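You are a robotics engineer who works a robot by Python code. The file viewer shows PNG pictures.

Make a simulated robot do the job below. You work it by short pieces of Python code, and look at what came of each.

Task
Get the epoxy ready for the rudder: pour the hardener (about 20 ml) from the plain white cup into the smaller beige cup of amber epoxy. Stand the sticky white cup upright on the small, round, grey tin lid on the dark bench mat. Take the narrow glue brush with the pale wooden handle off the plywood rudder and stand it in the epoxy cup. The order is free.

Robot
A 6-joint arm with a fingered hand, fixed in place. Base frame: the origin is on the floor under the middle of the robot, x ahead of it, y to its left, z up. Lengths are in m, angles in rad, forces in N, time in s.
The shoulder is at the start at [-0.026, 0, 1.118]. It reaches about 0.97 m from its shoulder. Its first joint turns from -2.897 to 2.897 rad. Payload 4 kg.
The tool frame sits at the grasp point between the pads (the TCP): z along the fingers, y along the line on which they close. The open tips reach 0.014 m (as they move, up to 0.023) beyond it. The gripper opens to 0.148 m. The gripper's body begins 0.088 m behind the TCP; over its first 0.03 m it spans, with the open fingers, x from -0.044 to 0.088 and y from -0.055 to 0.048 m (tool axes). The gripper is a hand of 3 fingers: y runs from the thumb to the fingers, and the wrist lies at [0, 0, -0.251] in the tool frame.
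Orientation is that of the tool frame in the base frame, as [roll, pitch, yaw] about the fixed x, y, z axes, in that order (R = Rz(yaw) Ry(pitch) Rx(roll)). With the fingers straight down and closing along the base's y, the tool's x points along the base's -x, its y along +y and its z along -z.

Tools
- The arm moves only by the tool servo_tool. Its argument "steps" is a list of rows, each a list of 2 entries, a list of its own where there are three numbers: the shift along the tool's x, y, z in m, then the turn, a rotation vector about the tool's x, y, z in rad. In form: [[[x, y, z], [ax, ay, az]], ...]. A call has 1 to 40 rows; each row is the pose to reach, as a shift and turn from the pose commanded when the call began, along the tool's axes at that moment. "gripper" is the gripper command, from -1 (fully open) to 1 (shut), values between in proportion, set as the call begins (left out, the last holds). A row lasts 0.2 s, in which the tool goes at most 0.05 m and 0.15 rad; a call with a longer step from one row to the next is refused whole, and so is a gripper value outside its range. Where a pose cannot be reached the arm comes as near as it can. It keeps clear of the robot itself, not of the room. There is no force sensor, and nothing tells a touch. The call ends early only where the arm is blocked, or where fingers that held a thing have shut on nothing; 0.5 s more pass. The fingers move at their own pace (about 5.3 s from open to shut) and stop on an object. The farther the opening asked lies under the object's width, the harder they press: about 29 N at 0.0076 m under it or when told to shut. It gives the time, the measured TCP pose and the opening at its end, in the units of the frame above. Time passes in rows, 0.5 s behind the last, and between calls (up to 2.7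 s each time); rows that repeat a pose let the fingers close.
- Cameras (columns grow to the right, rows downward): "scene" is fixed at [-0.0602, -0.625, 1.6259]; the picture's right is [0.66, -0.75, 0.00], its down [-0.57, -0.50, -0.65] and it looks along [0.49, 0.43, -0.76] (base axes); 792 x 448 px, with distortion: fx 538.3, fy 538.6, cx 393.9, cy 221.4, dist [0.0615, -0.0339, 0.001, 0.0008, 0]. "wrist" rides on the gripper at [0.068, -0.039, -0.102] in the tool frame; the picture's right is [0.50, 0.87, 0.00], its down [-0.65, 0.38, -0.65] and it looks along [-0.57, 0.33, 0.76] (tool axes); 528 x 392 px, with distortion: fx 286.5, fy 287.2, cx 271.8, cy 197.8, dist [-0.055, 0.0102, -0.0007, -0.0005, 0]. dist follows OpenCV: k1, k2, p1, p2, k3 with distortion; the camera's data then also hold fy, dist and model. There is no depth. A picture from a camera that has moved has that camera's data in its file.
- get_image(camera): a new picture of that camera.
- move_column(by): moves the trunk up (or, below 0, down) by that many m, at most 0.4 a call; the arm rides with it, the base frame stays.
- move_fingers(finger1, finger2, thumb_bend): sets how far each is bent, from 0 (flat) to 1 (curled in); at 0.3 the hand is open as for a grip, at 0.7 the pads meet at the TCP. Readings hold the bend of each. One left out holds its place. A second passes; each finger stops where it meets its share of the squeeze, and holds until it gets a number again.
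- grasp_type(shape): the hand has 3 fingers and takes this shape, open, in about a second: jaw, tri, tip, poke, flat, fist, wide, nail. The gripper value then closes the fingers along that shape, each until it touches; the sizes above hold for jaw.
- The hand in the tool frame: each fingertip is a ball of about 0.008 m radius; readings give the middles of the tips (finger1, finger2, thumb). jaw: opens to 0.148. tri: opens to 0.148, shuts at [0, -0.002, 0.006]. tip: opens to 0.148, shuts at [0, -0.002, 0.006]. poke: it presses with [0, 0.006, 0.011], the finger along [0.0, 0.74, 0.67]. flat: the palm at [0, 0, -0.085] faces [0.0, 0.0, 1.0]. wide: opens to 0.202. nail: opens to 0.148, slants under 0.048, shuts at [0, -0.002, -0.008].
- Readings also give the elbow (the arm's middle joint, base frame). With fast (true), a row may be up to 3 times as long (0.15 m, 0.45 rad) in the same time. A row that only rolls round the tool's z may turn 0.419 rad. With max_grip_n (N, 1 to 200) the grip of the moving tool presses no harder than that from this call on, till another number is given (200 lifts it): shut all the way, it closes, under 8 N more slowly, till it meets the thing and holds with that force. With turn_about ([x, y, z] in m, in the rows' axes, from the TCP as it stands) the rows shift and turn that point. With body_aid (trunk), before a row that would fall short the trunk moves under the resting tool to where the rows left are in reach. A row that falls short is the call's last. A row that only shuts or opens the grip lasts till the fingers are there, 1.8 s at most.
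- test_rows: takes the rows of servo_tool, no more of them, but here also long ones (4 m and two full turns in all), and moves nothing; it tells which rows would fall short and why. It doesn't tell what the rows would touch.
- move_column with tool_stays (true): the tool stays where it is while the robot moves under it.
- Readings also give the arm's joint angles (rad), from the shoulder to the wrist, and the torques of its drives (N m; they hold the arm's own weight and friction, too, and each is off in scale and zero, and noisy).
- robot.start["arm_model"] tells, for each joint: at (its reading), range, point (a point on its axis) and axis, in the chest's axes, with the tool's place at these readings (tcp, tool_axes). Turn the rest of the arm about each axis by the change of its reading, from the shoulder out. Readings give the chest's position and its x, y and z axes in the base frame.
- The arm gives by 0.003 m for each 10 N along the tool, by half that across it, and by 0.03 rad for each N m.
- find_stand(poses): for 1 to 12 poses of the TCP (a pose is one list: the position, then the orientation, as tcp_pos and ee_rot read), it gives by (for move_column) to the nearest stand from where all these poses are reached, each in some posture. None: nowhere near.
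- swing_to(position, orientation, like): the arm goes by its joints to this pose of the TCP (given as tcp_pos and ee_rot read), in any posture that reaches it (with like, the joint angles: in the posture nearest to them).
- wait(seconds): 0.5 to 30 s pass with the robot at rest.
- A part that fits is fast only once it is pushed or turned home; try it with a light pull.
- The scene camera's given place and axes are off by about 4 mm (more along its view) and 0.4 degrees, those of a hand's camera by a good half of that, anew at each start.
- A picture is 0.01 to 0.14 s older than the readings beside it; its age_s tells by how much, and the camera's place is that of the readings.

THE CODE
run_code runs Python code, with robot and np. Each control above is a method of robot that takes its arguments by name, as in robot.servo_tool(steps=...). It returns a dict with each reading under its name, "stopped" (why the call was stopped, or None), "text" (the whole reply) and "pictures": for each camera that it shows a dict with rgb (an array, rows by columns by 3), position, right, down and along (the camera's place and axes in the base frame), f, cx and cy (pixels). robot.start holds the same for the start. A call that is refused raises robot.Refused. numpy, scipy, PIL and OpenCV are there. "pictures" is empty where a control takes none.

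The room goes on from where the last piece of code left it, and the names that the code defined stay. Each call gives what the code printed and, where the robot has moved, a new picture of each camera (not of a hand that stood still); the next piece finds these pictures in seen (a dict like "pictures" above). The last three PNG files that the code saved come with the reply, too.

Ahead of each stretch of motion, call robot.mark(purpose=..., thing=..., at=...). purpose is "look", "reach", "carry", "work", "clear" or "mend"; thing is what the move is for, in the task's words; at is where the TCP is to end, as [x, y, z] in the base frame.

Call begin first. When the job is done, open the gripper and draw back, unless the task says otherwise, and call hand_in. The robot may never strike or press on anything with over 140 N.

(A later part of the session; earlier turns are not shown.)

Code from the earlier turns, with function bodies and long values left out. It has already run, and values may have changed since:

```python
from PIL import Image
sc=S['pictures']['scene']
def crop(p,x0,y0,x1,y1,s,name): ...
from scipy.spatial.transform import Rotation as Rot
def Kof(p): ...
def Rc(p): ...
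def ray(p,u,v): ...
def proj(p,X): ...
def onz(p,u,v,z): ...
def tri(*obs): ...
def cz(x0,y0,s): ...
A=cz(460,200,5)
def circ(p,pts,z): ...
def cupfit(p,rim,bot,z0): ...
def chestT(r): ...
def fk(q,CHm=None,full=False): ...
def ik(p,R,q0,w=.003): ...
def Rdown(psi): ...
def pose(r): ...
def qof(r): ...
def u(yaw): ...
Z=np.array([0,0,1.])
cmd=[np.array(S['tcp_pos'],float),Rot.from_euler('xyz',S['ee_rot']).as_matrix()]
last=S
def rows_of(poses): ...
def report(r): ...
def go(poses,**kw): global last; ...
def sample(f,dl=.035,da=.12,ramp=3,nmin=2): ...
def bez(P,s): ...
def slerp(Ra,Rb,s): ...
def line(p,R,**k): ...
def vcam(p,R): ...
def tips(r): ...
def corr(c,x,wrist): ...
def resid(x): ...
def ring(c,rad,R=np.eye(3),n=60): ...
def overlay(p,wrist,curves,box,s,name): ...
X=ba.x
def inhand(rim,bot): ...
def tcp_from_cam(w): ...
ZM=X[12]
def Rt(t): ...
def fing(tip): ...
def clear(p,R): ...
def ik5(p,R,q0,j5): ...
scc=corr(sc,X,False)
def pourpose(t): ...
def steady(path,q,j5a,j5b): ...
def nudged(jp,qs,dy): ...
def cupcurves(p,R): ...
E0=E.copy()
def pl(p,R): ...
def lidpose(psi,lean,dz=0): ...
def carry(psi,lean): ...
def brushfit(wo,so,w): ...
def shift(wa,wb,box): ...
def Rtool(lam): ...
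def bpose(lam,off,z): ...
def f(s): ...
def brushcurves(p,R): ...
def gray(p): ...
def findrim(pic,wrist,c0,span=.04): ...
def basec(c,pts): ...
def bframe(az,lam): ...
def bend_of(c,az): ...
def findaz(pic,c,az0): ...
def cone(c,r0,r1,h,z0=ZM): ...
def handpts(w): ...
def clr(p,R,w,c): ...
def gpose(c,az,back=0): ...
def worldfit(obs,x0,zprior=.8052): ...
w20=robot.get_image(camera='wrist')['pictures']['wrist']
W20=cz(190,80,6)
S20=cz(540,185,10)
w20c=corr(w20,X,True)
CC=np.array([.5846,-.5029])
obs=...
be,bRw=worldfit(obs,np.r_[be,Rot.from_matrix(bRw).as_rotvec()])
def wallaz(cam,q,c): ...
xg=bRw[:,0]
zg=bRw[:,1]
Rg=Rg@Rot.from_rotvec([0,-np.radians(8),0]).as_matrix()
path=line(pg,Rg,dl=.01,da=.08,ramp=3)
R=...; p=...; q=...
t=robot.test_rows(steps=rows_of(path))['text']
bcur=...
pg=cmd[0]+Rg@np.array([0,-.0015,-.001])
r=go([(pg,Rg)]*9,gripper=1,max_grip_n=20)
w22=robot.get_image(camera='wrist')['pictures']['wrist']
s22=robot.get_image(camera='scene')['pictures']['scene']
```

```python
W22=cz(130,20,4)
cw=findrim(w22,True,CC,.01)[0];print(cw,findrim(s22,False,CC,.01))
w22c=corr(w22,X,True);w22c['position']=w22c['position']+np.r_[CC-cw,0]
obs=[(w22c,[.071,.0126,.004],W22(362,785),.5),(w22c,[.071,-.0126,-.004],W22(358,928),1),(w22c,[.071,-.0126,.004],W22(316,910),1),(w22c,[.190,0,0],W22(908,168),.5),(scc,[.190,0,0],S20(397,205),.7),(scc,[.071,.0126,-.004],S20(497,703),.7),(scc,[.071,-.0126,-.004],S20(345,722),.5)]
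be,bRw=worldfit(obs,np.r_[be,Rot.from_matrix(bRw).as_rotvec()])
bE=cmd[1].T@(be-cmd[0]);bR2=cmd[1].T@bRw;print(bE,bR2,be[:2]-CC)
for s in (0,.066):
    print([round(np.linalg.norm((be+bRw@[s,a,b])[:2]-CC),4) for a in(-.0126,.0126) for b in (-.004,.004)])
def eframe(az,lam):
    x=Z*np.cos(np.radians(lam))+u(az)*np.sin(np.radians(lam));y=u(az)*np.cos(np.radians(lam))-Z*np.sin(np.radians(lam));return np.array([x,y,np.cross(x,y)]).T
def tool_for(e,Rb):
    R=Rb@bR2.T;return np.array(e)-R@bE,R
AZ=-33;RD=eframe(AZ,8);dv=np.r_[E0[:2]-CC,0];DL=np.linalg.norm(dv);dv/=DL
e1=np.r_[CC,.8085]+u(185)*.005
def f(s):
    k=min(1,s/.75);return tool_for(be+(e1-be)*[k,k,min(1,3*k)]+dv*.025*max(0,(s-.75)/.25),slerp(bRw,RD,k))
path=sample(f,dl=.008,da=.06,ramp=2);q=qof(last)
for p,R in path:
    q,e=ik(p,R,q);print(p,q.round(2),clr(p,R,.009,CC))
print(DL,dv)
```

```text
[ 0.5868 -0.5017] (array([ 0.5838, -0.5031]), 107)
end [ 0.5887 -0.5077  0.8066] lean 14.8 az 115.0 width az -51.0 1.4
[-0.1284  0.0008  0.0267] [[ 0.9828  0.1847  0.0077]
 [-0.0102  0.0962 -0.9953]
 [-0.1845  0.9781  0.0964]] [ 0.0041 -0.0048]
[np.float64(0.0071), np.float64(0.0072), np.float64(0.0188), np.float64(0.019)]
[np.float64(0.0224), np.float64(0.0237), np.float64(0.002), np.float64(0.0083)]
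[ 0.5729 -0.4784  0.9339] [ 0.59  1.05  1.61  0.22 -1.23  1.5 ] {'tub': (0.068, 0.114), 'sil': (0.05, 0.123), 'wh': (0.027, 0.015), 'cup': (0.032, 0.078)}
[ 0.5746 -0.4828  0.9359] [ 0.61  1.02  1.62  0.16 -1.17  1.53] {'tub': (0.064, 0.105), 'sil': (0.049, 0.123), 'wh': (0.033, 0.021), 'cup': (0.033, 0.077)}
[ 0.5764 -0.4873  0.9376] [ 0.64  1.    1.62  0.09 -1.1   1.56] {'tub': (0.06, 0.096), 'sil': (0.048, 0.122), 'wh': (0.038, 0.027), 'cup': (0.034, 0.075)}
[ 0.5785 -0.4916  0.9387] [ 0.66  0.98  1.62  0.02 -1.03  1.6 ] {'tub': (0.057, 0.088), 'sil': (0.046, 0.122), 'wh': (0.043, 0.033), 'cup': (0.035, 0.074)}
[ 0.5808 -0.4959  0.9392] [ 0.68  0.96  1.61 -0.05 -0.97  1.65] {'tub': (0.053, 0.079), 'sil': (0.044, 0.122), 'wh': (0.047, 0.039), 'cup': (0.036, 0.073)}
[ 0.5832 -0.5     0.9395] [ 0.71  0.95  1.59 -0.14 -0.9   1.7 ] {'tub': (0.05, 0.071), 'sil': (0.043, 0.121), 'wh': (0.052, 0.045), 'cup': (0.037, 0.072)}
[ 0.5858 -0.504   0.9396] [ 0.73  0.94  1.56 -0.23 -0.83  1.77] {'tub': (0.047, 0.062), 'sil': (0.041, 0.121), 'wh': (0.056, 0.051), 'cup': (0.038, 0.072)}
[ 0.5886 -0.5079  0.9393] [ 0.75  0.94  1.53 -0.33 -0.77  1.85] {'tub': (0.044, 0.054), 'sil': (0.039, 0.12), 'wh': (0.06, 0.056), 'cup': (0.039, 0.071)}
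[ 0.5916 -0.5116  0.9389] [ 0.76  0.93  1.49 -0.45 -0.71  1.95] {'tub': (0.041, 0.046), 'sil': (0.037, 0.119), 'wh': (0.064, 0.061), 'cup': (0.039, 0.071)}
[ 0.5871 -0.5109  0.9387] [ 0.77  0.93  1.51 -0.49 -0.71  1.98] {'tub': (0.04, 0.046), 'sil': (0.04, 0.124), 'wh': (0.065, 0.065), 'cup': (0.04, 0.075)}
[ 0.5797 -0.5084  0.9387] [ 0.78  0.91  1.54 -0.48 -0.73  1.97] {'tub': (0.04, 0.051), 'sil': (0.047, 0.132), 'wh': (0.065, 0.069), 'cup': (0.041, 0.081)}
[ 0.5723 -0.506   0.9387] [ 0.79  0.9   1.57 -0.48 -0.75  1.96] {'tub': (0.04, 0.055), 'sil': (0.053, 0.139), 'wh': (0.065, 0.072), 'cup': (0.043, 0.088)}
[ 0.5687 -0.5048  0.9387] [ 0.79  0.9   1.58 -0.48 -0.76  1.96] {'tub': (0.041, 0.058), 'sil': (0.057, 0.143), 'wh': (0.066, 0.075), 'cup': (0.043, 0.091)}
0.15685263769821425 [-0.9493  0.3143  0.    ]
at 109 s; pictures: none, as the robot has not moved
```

```python
t=robot.test_rows(steps=rows_of(path))['text'];print(t)
def look(c0,name=('a.png','b.png')):
    w=robot.get_image(camera='wrist')['pictures']['wrist'];s=robot.get_image(camera='scene')['pictures']['scene']
    cw=findrim(w,True,c0,.025);cs=findrim(s,False,c0,.025);print('cup',cw,cs)
    p,R=tcp_from_cam(w);c=cw[0]
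    overlay(w,True,[bcur(p+R@bE,R@bR2),ring([*c,ZM+X[20]],X[21]),ring([*c,ZM],X[22])],(130,20,400,330),4,name[0])
    c=cs[0];x,y=proj(scc,[*c,.87])[0].astype(int)
    overlay(s,False,[bcur(cmd[0]+cmd[1]@bE,cmd[1]@bR2,-.003),ring([*c,ZM+X[20]],X[21]),ring([*c,ZM],X[22])],(x-50,y-80,x+60,y+40),9,name[1])
    return w,s
if t.startswith('every'):
    robot.mark(purpose='mend',thing='epoxy cup back to its place',at=tool_for(e1+dv*DL,RD)[0].tolist())
    r=go(path)
    w23,s23=look(CC+dv[:2]*.022)
```

```text
every row is in reach
fingertips at the last pose, as now bent (base frame): [[0.569, -0.513, 0.942], [0.566, -0.512, 0.932], [0.577, -0.498, 0.937]]
t 111.8 stop None p [ 0.5671 -0.5041  0.9388] err [-0.0016  0.0007  0.0001] rerr [-0.0057 -0.0008 -0.0005] w 0.0092 q [0.787, 0.895, 0.0, 1.588, -0.471, -0.764, 1.943] tips [[0.0053, 0.0073, 0.003], [-0.0048, 0.0066, 0.0032], [0.0005, -0.0098, 0.0054]]
cup (array([ 0.5642, -0.4982]), 75) (array([ 0.5637, -0.497 ]), 76)
at 112 s; pictures: scene, wrist, a.png, b.png
```

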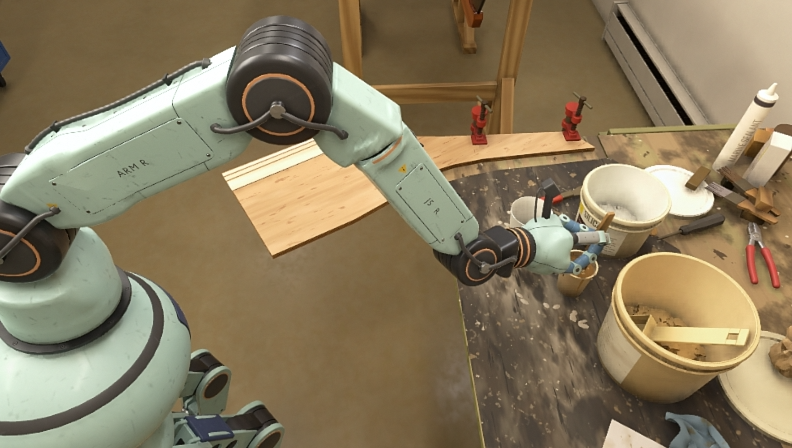

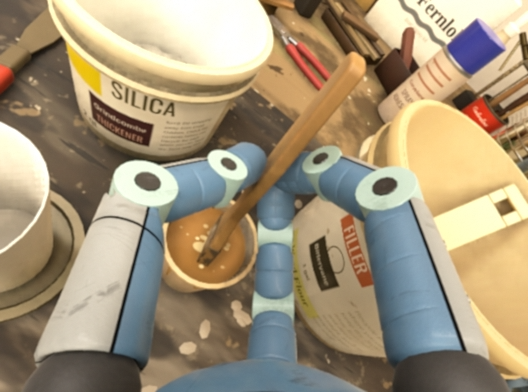

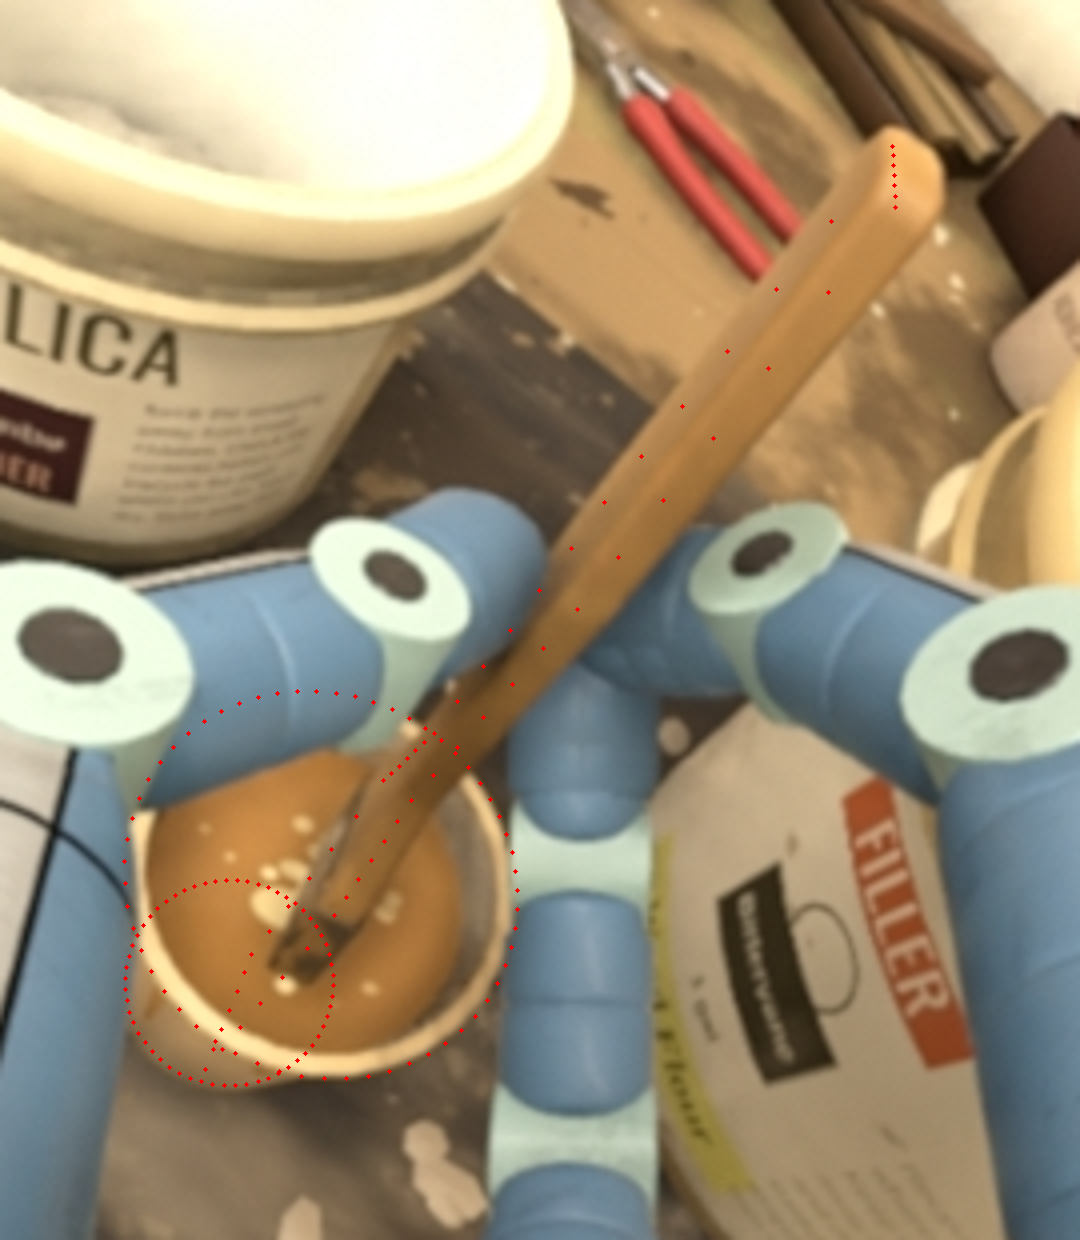

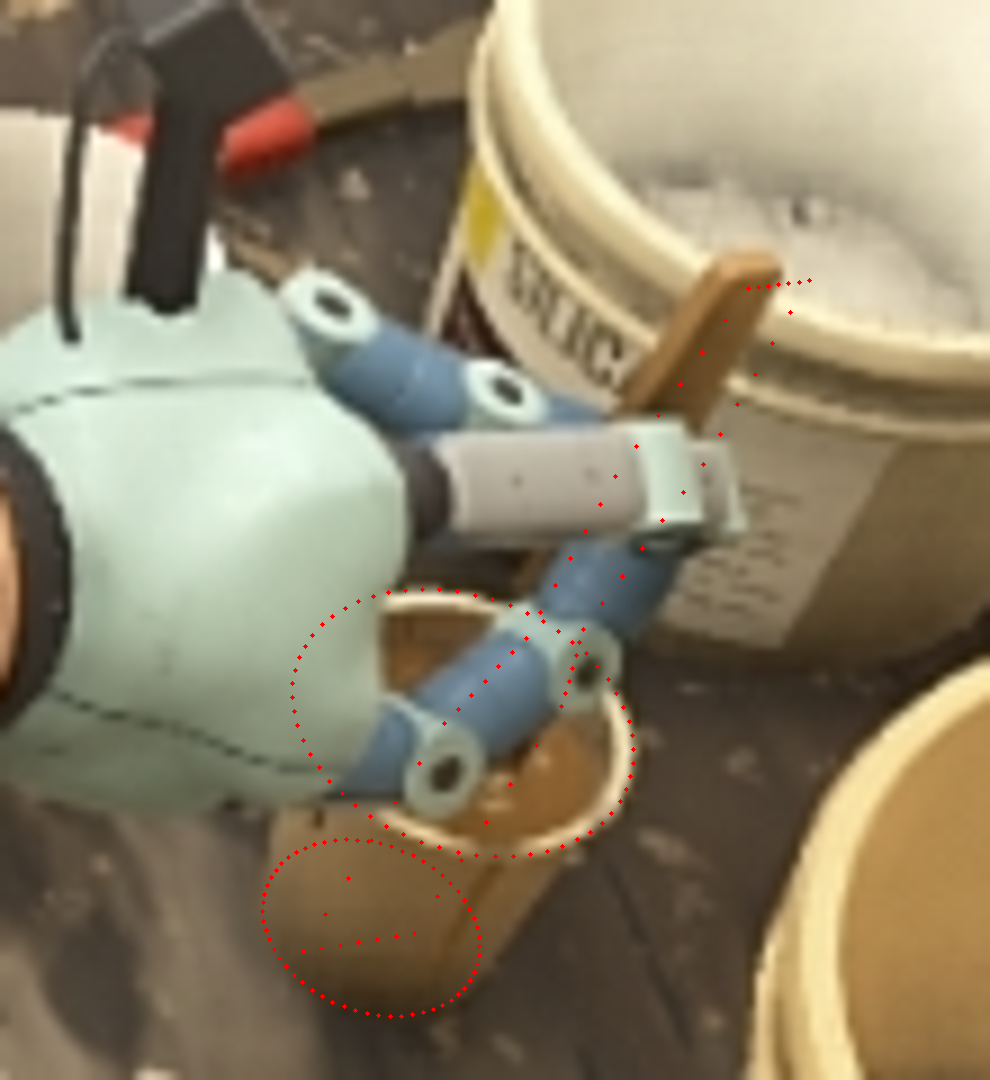

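```python
c=np.array([.564,-.4976]);d=np.r_[E0[:2]-c,0]
path=line(cmd[0]+d,cmd[1],dl=.008,ramp=4)
print(len(path),[clr(p,R,.009,[0,0])['tub'] for p,R in path[::4]])
t=robot.test_rows(steps=rows_of(path))['text'];print(t)
if t.startswith('every'):
    r=go(path)
    w24,s24=look(E0[:2])
```

```text
20 [(0.041, 0.059), (0.045, 0.076), (0.054, 0.1), (0.069, 0.126), (0.088, 0.153)]
every row is in reach
fingertips at the last pose, as now bent (base frame): [[0.44, -0.469, 0.942], [0.438, -0.468, 0.932], [0.449, -0.454, 0.937]]
t 116.8 stop None p [ 0.441  -0.461   0.9378] err [ 0.0006 -0.0002 -0.0009] rerr [-0.0054 -0.0022  0.0013] w 0.0092 q [0.923, 0.756, 0.0, 2.028, -0.525, -1.058, 1.836] tips [[0.0053, 0.0073, 0.003], [-0.0067, 0.0074, 0.0032], [0.0005, -0.0098, 0.0054]]
cup (array([ 0.4377, -0.4551]), 76) (array([ 0.4372, -0.4541]), 90)
at 117 s; pictures: scene, wrist, a.png, b.png
```

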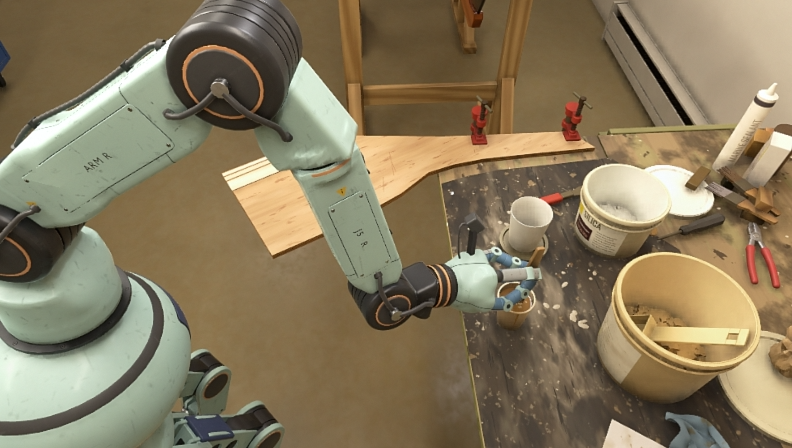

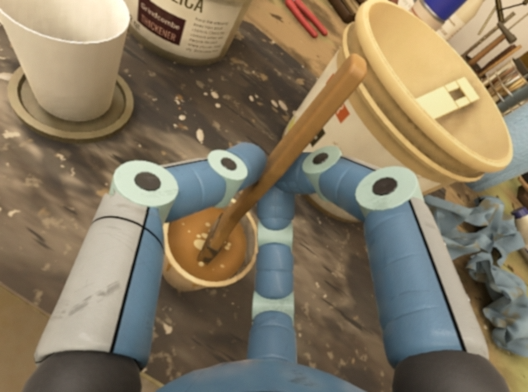

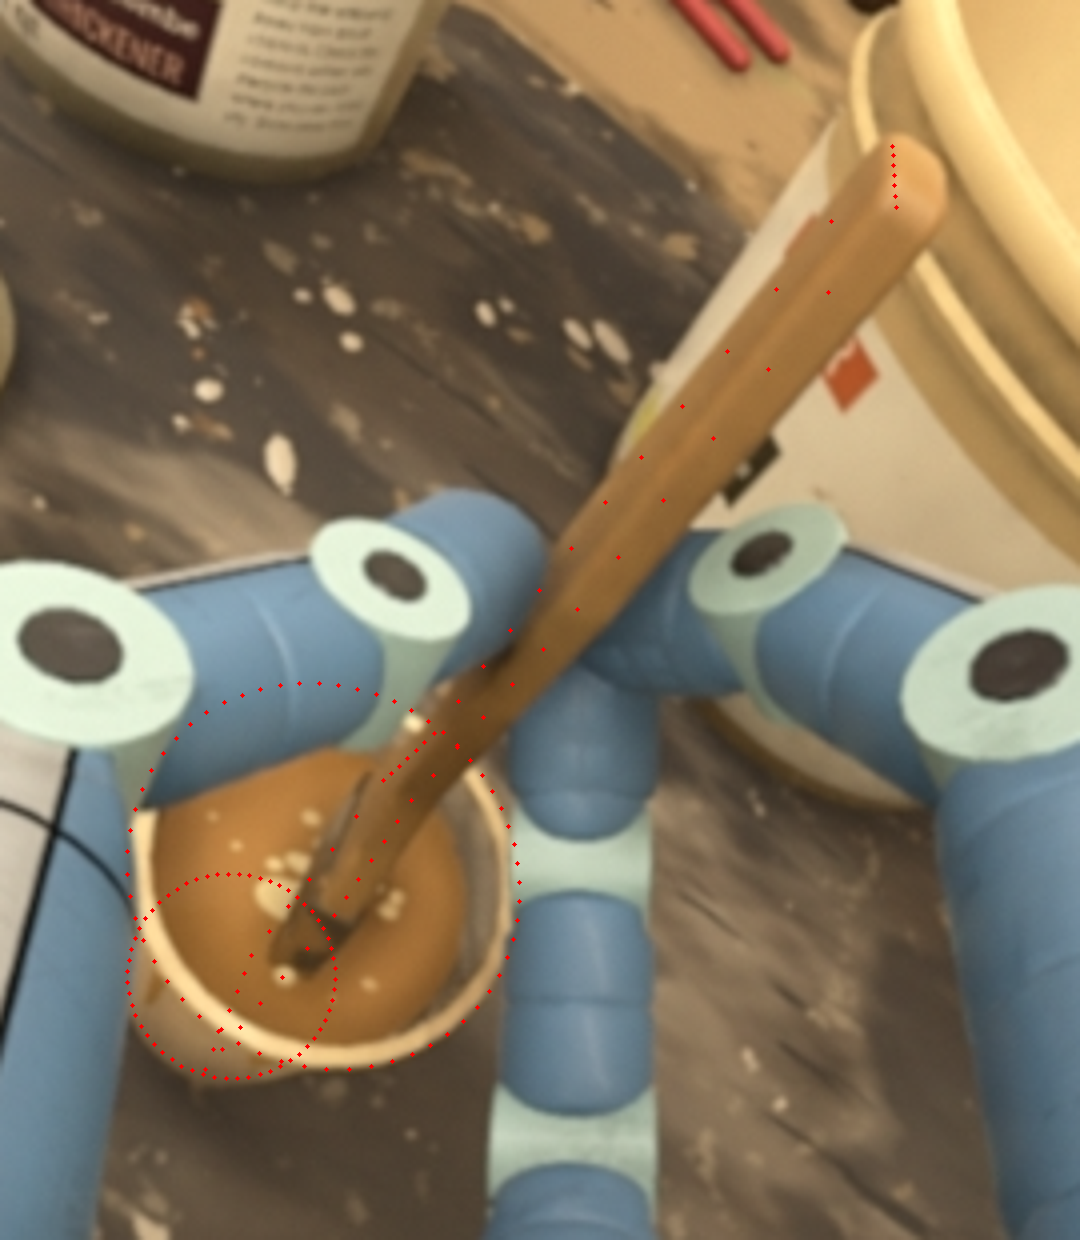

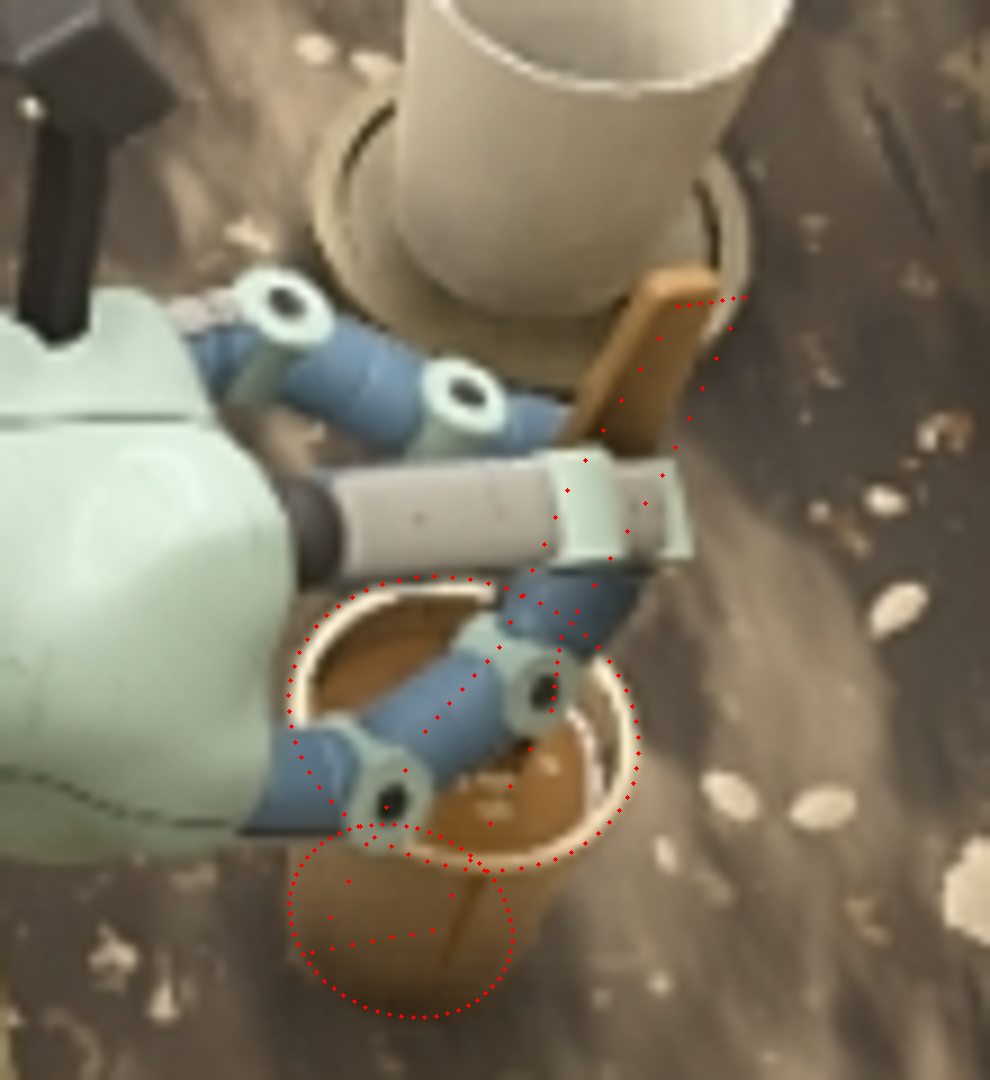

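```python
CF=np.array([.4375,-.4546]);pv=Rot.from_rotvec([0,np.radians(.7),0]).as_matrix();pc=np.array([0,0,.004]);bE=pv@(bE-pc)+pc;bR2=pv@bR2
ea,Rba=cmd[0]+cmd[1]@bE,cmd[1]@bR2;ef=np.r_[CF,.806]-u(AZ)*.0035;RF=eframe(AZ,13);print(ea,ef)
path=sample(lambda s:tool_for(ea+(ef-ea)*[min(1,1.5*s),min(1,1.5*s),s*s],slerp(Rba,RF,min(1,1.2*s))),dl=.005,da=.04,ramp=2)
robot.mark(purpose='mend',thing='narrow glue brush in the epoxy cup',at=path[-1][0].tolist())
r=go(path)
w25,s25=look(CF)
robot.mark(purpose='clear',thing='narrow glue brush in the epoxy cup',at=cmd[0].tolist())
r=go([(cmd[0].copy(),cmd[1].copy())]*6,gripper=.45)
```

```text
[ 0.429  -0.4522  0.8083] [ 0.4346 -0.4527  0.806 ]
t 118.4 stop None p [ 0.4562 -0.469   0.9337] err [-0.0006 -0.0009 -0.0006] rerr [ 0.0013 -0.0032 -0.0014] w 0.0093 q [0.904, 0.737, 0.0, 1.953, -0.579, -0.88, 1.927] tips [[0.0053, 0.0073, 0.003], [-0.0047, 0.0065, 0.0035], [0.0005, -0.0098, 0.0054]]
cup (array([ 0.4378, -0.4538]), 77) (array([ 0.4375, -0.4538]), 62)
t 120.6 stop None p [ 0.456  -0.4689  0.9333] err [-0.0008 -0.0008 -0.001 ] rerr [ 0.0024 -0.0016 -0.0014] w 0.041 q [0.904, 0.737, 0.0, 1.953, -0.579, -0.88, 1.927] tips [[0.0241, 0.0143, 0.0054], [-0.0244, 0.0148, 0.0063], [-0.0001, -0.0289, 0.0059]]
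at 121 s; pictures: scene, wrist, a.png, b.png
```

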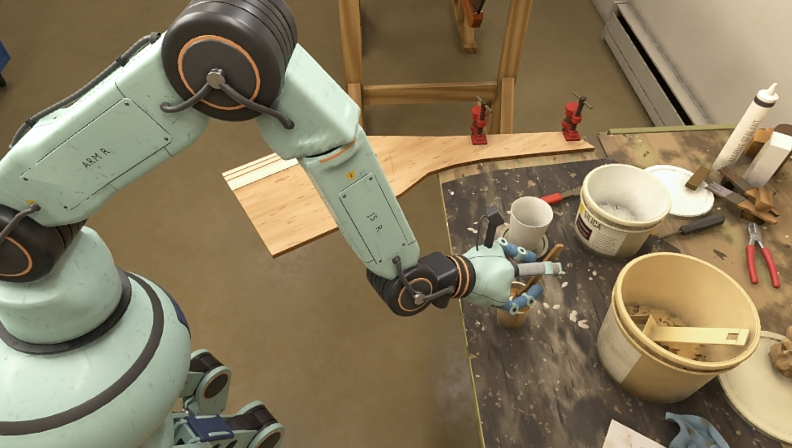

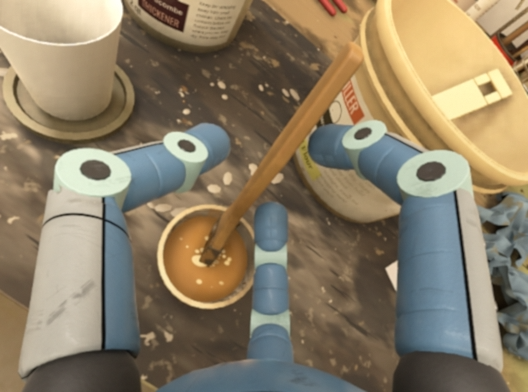

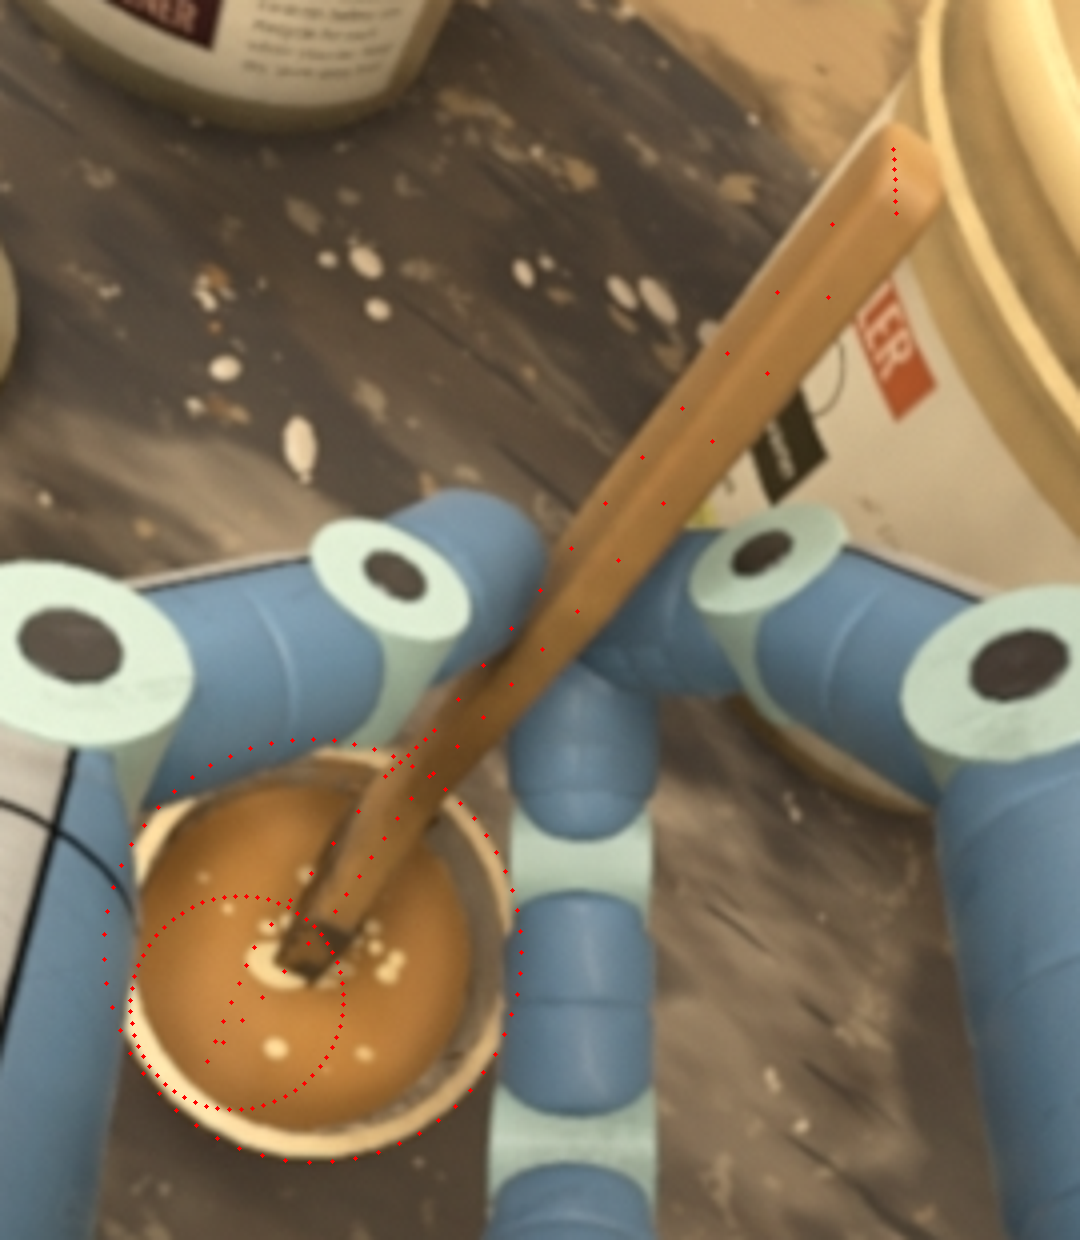

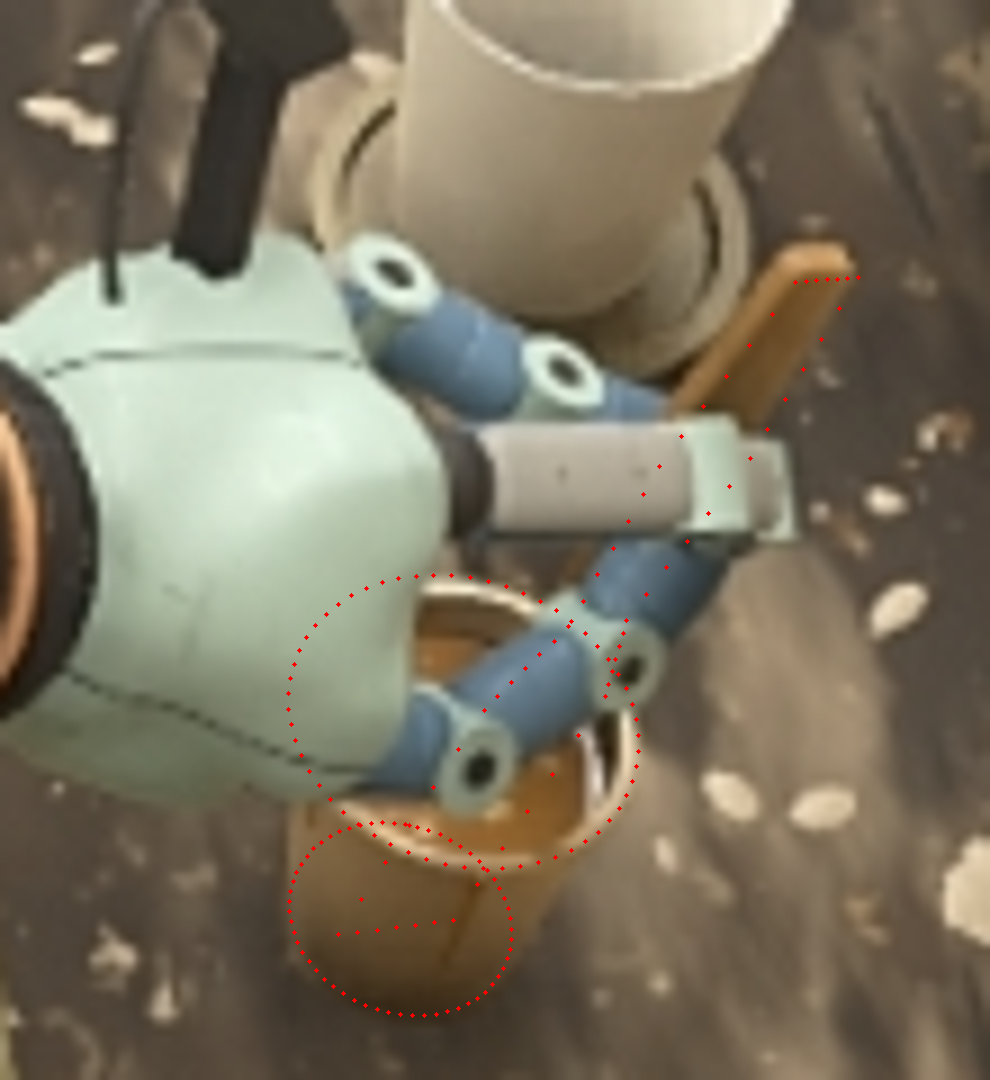

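```python
a,Ra=cmd[0].copy(),cmd[1].copy();pe=a-Ra[:,2]*.11+Z*.04
path=sample(lambda s:(bez([a,a-Ra[:,2]*.07,pe],s),Ra),dl=.018,ramp=3)
t=robot.test_rows(steps=rows_of(path))['text'];print(t)
if t.startswith('every'):
    robot.mark(purpose='clear',thing='narrow glue brush in the epoxy cup',at=pe.tolist())
    r=go(path,gripper=-.3)
    wA=robot.get_image(camera='wrist')['pictures']['wrist'];sA=robot.get_image(camera='scene')['pictures']['scene']
    r=robot.wait(seconds=6)
    wB=robot.get_image(camera='wrist')['pictures']['wrist'];sB=robot.get_image(camera='scene')['pictures']['scene']
    print(findrim(wA,True,CF,.02),findrim(wB,True,CF,.02),findrim(sA,False,CF,.02),findrim(sB,False,CF,.02),findrim(sc,False,CF,.02))
    print(shift(sA,sB,(535,238,570,285)))
    crop(sB,470,170,690,420,5,'a.png');crop(sc,470,170,690,420,5,'b.png')
    Image.fromarray(np.hstack([np.asarray(w['rgb']).astype(np.uint8)[20:260,120:320] for w in (wA,wB)])).resize((1400,840),Image.BICUBIC).save('c.png')
```

```text
every row is in reach
fingertips at the last pose, as now bent (base frame): [[0.374, -0.443, 1.038], [0.357, -0.433, 0.994], [0.385, -0.4, 1.018]]
t 123.0 stop None p [ 0.3665 -0.4214  1.0191] err [-0.0009  0.0013 -0.0005] rerr [ 0.0024 -0.0016 -0.0014] w 0.0953 q [1.04, 0.421, 0.0, 2.281, -0.733, -0.925, 1.976] tips [[0.048, 0.0286, 0.0055], [-0.0483, 0.0277, 0.0059], [-0.0005, -0.0556, 0.0063]]
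(array([ 0.4362, -0.4536]), 138) (array([ 0.4362, -0.4536]), 135) (array([ 0.437 , -0.4539]), 127) (array([ 0.437 , -0.4539]), 127) (array([ 0.4357, -0.4528]), 137)
[ 0.0047 -0.0028]
at 129 s; pictures: scene, wrist, a.png, b.png, c.png
```

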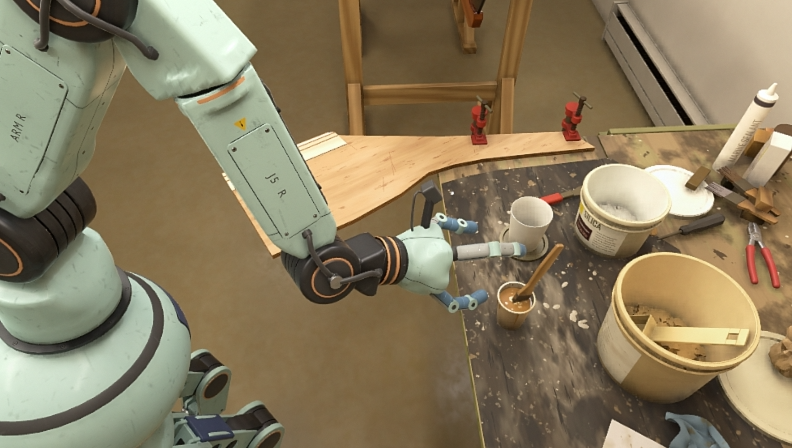

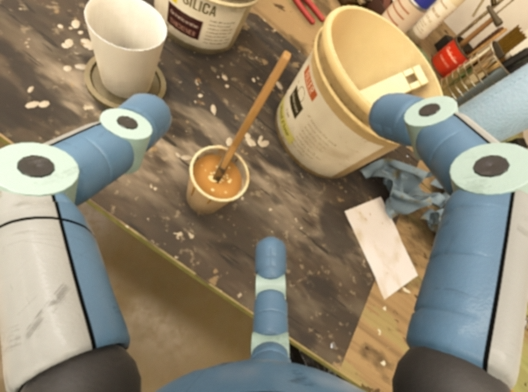

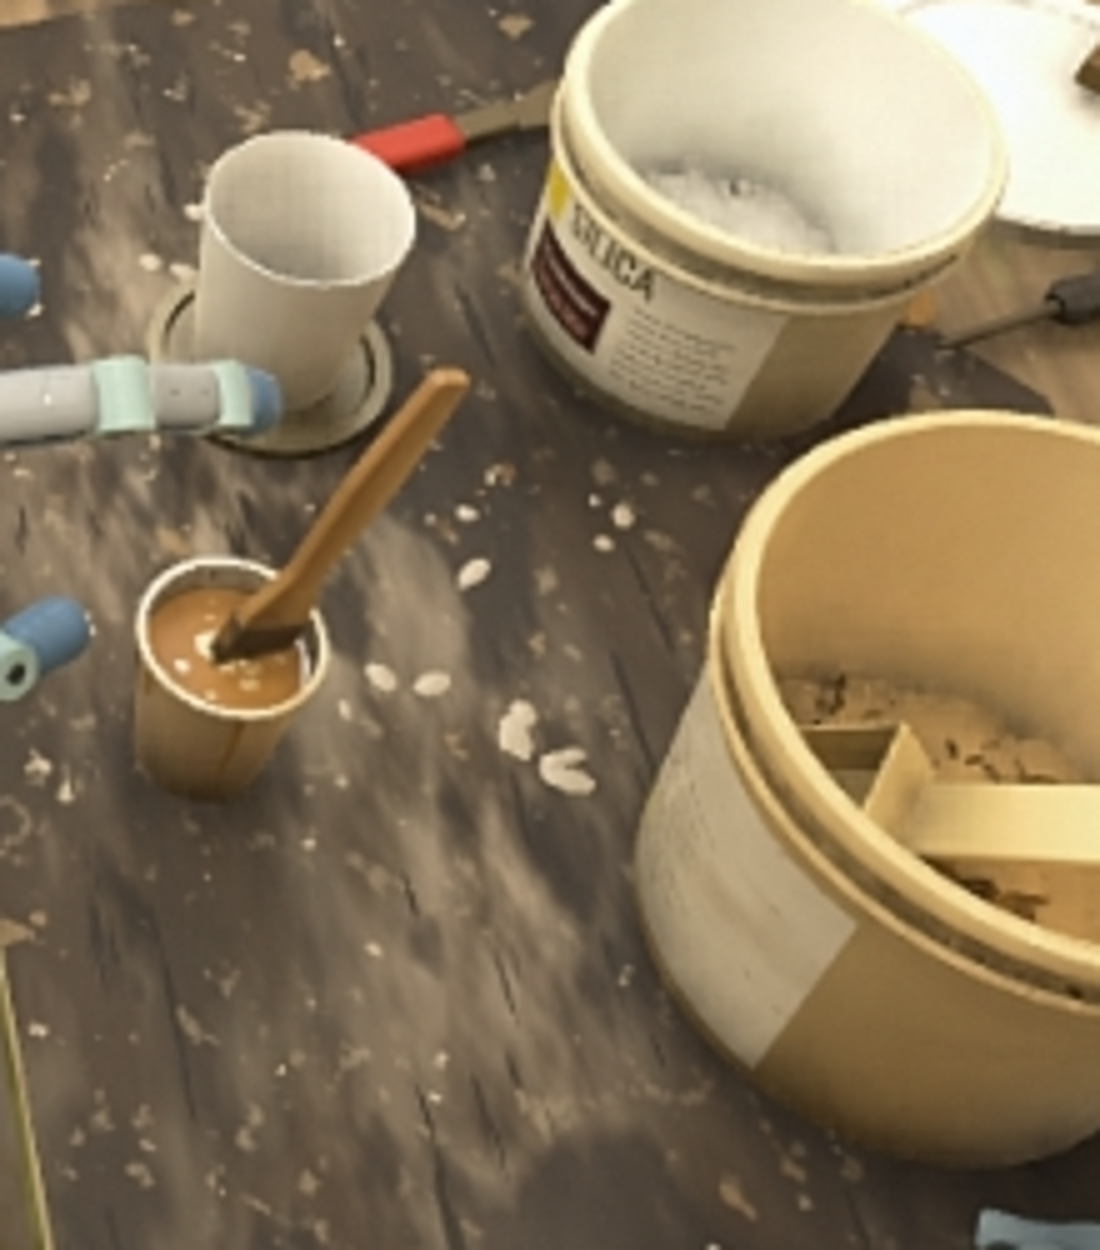

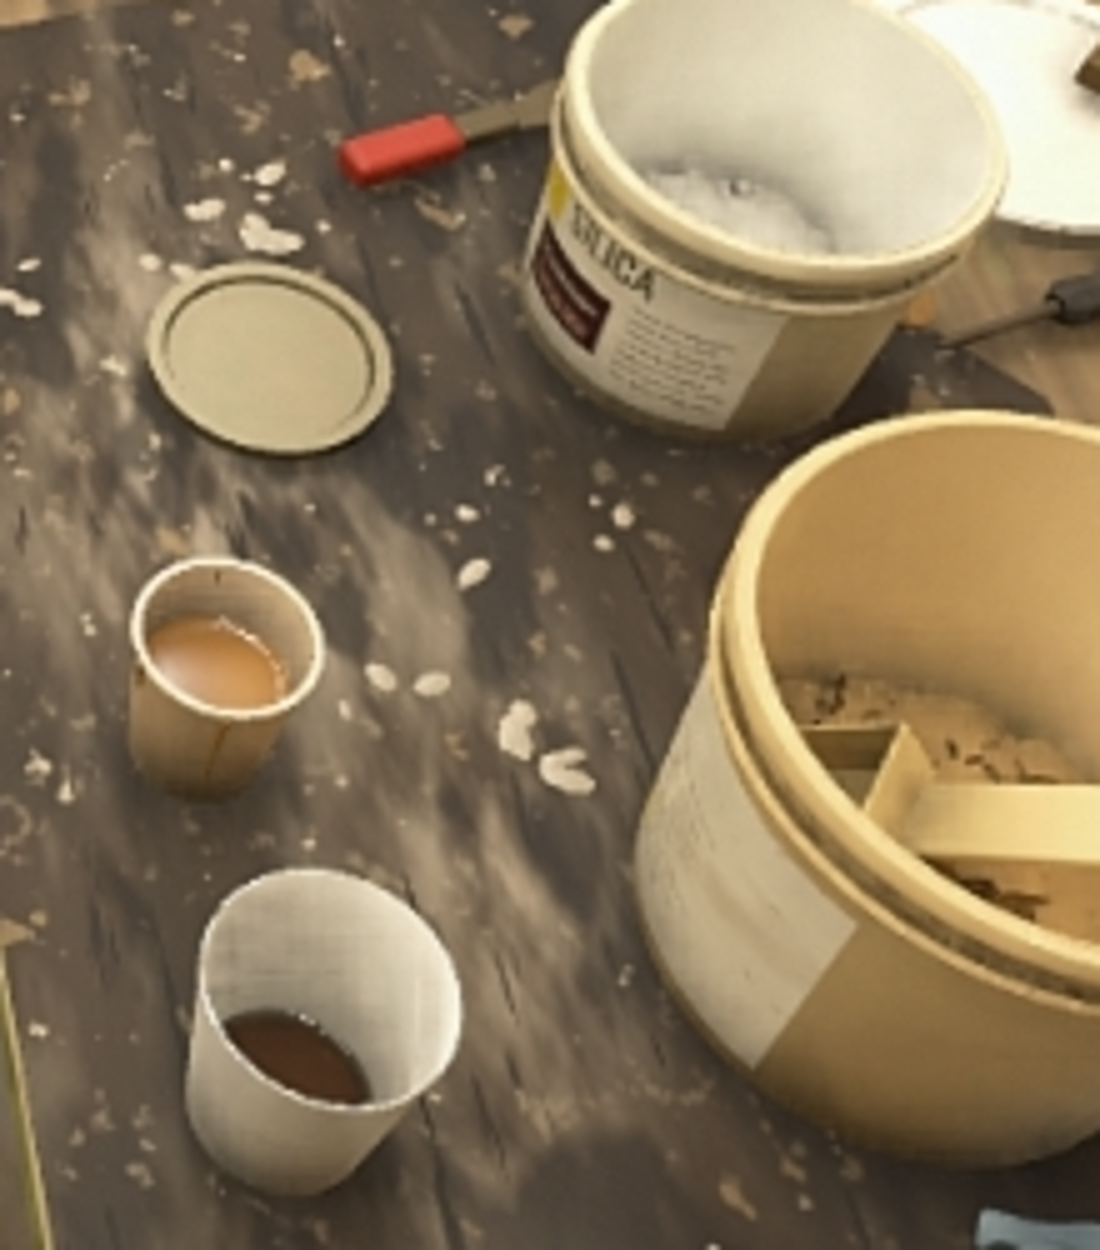

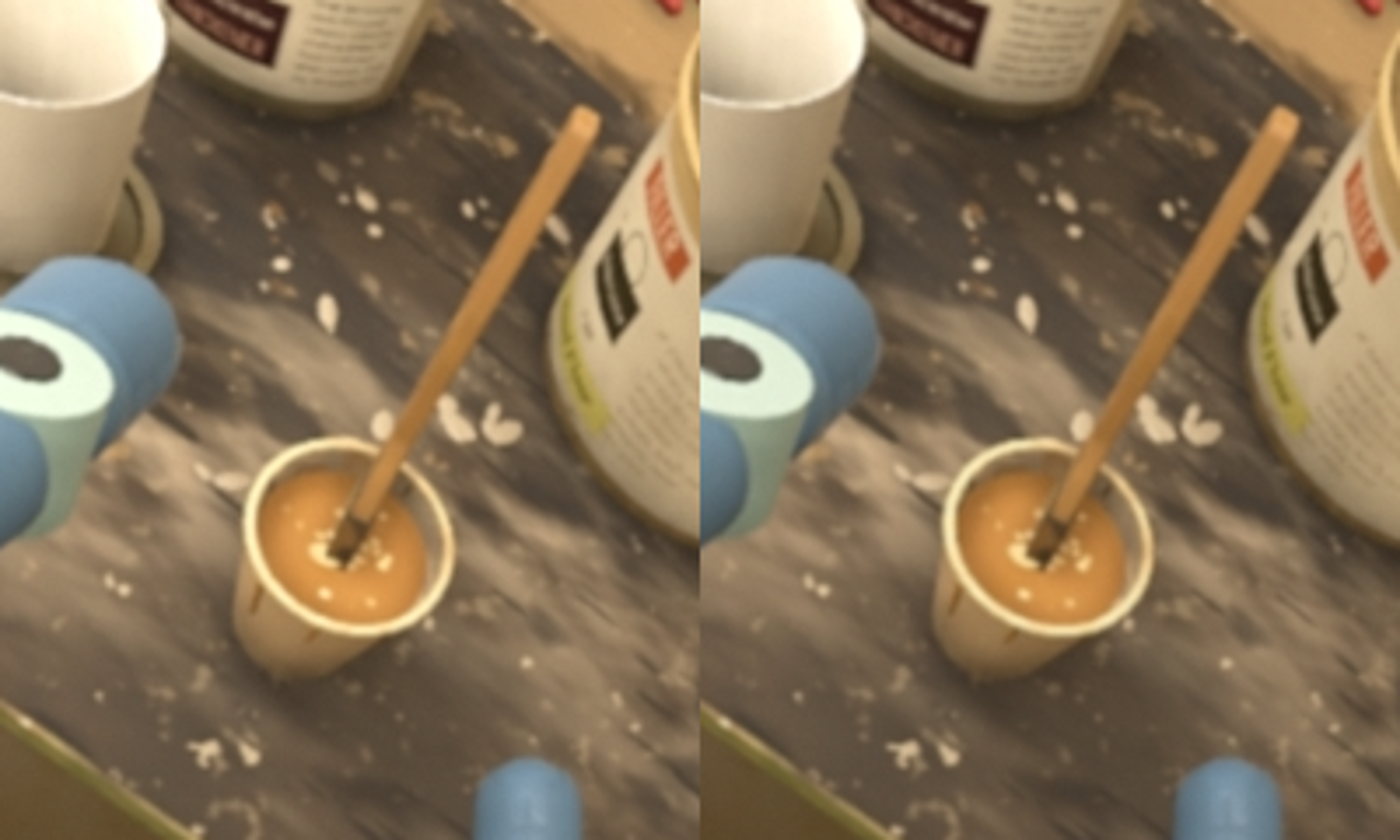

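Request:
hand_in()

```text
Handed in.
```

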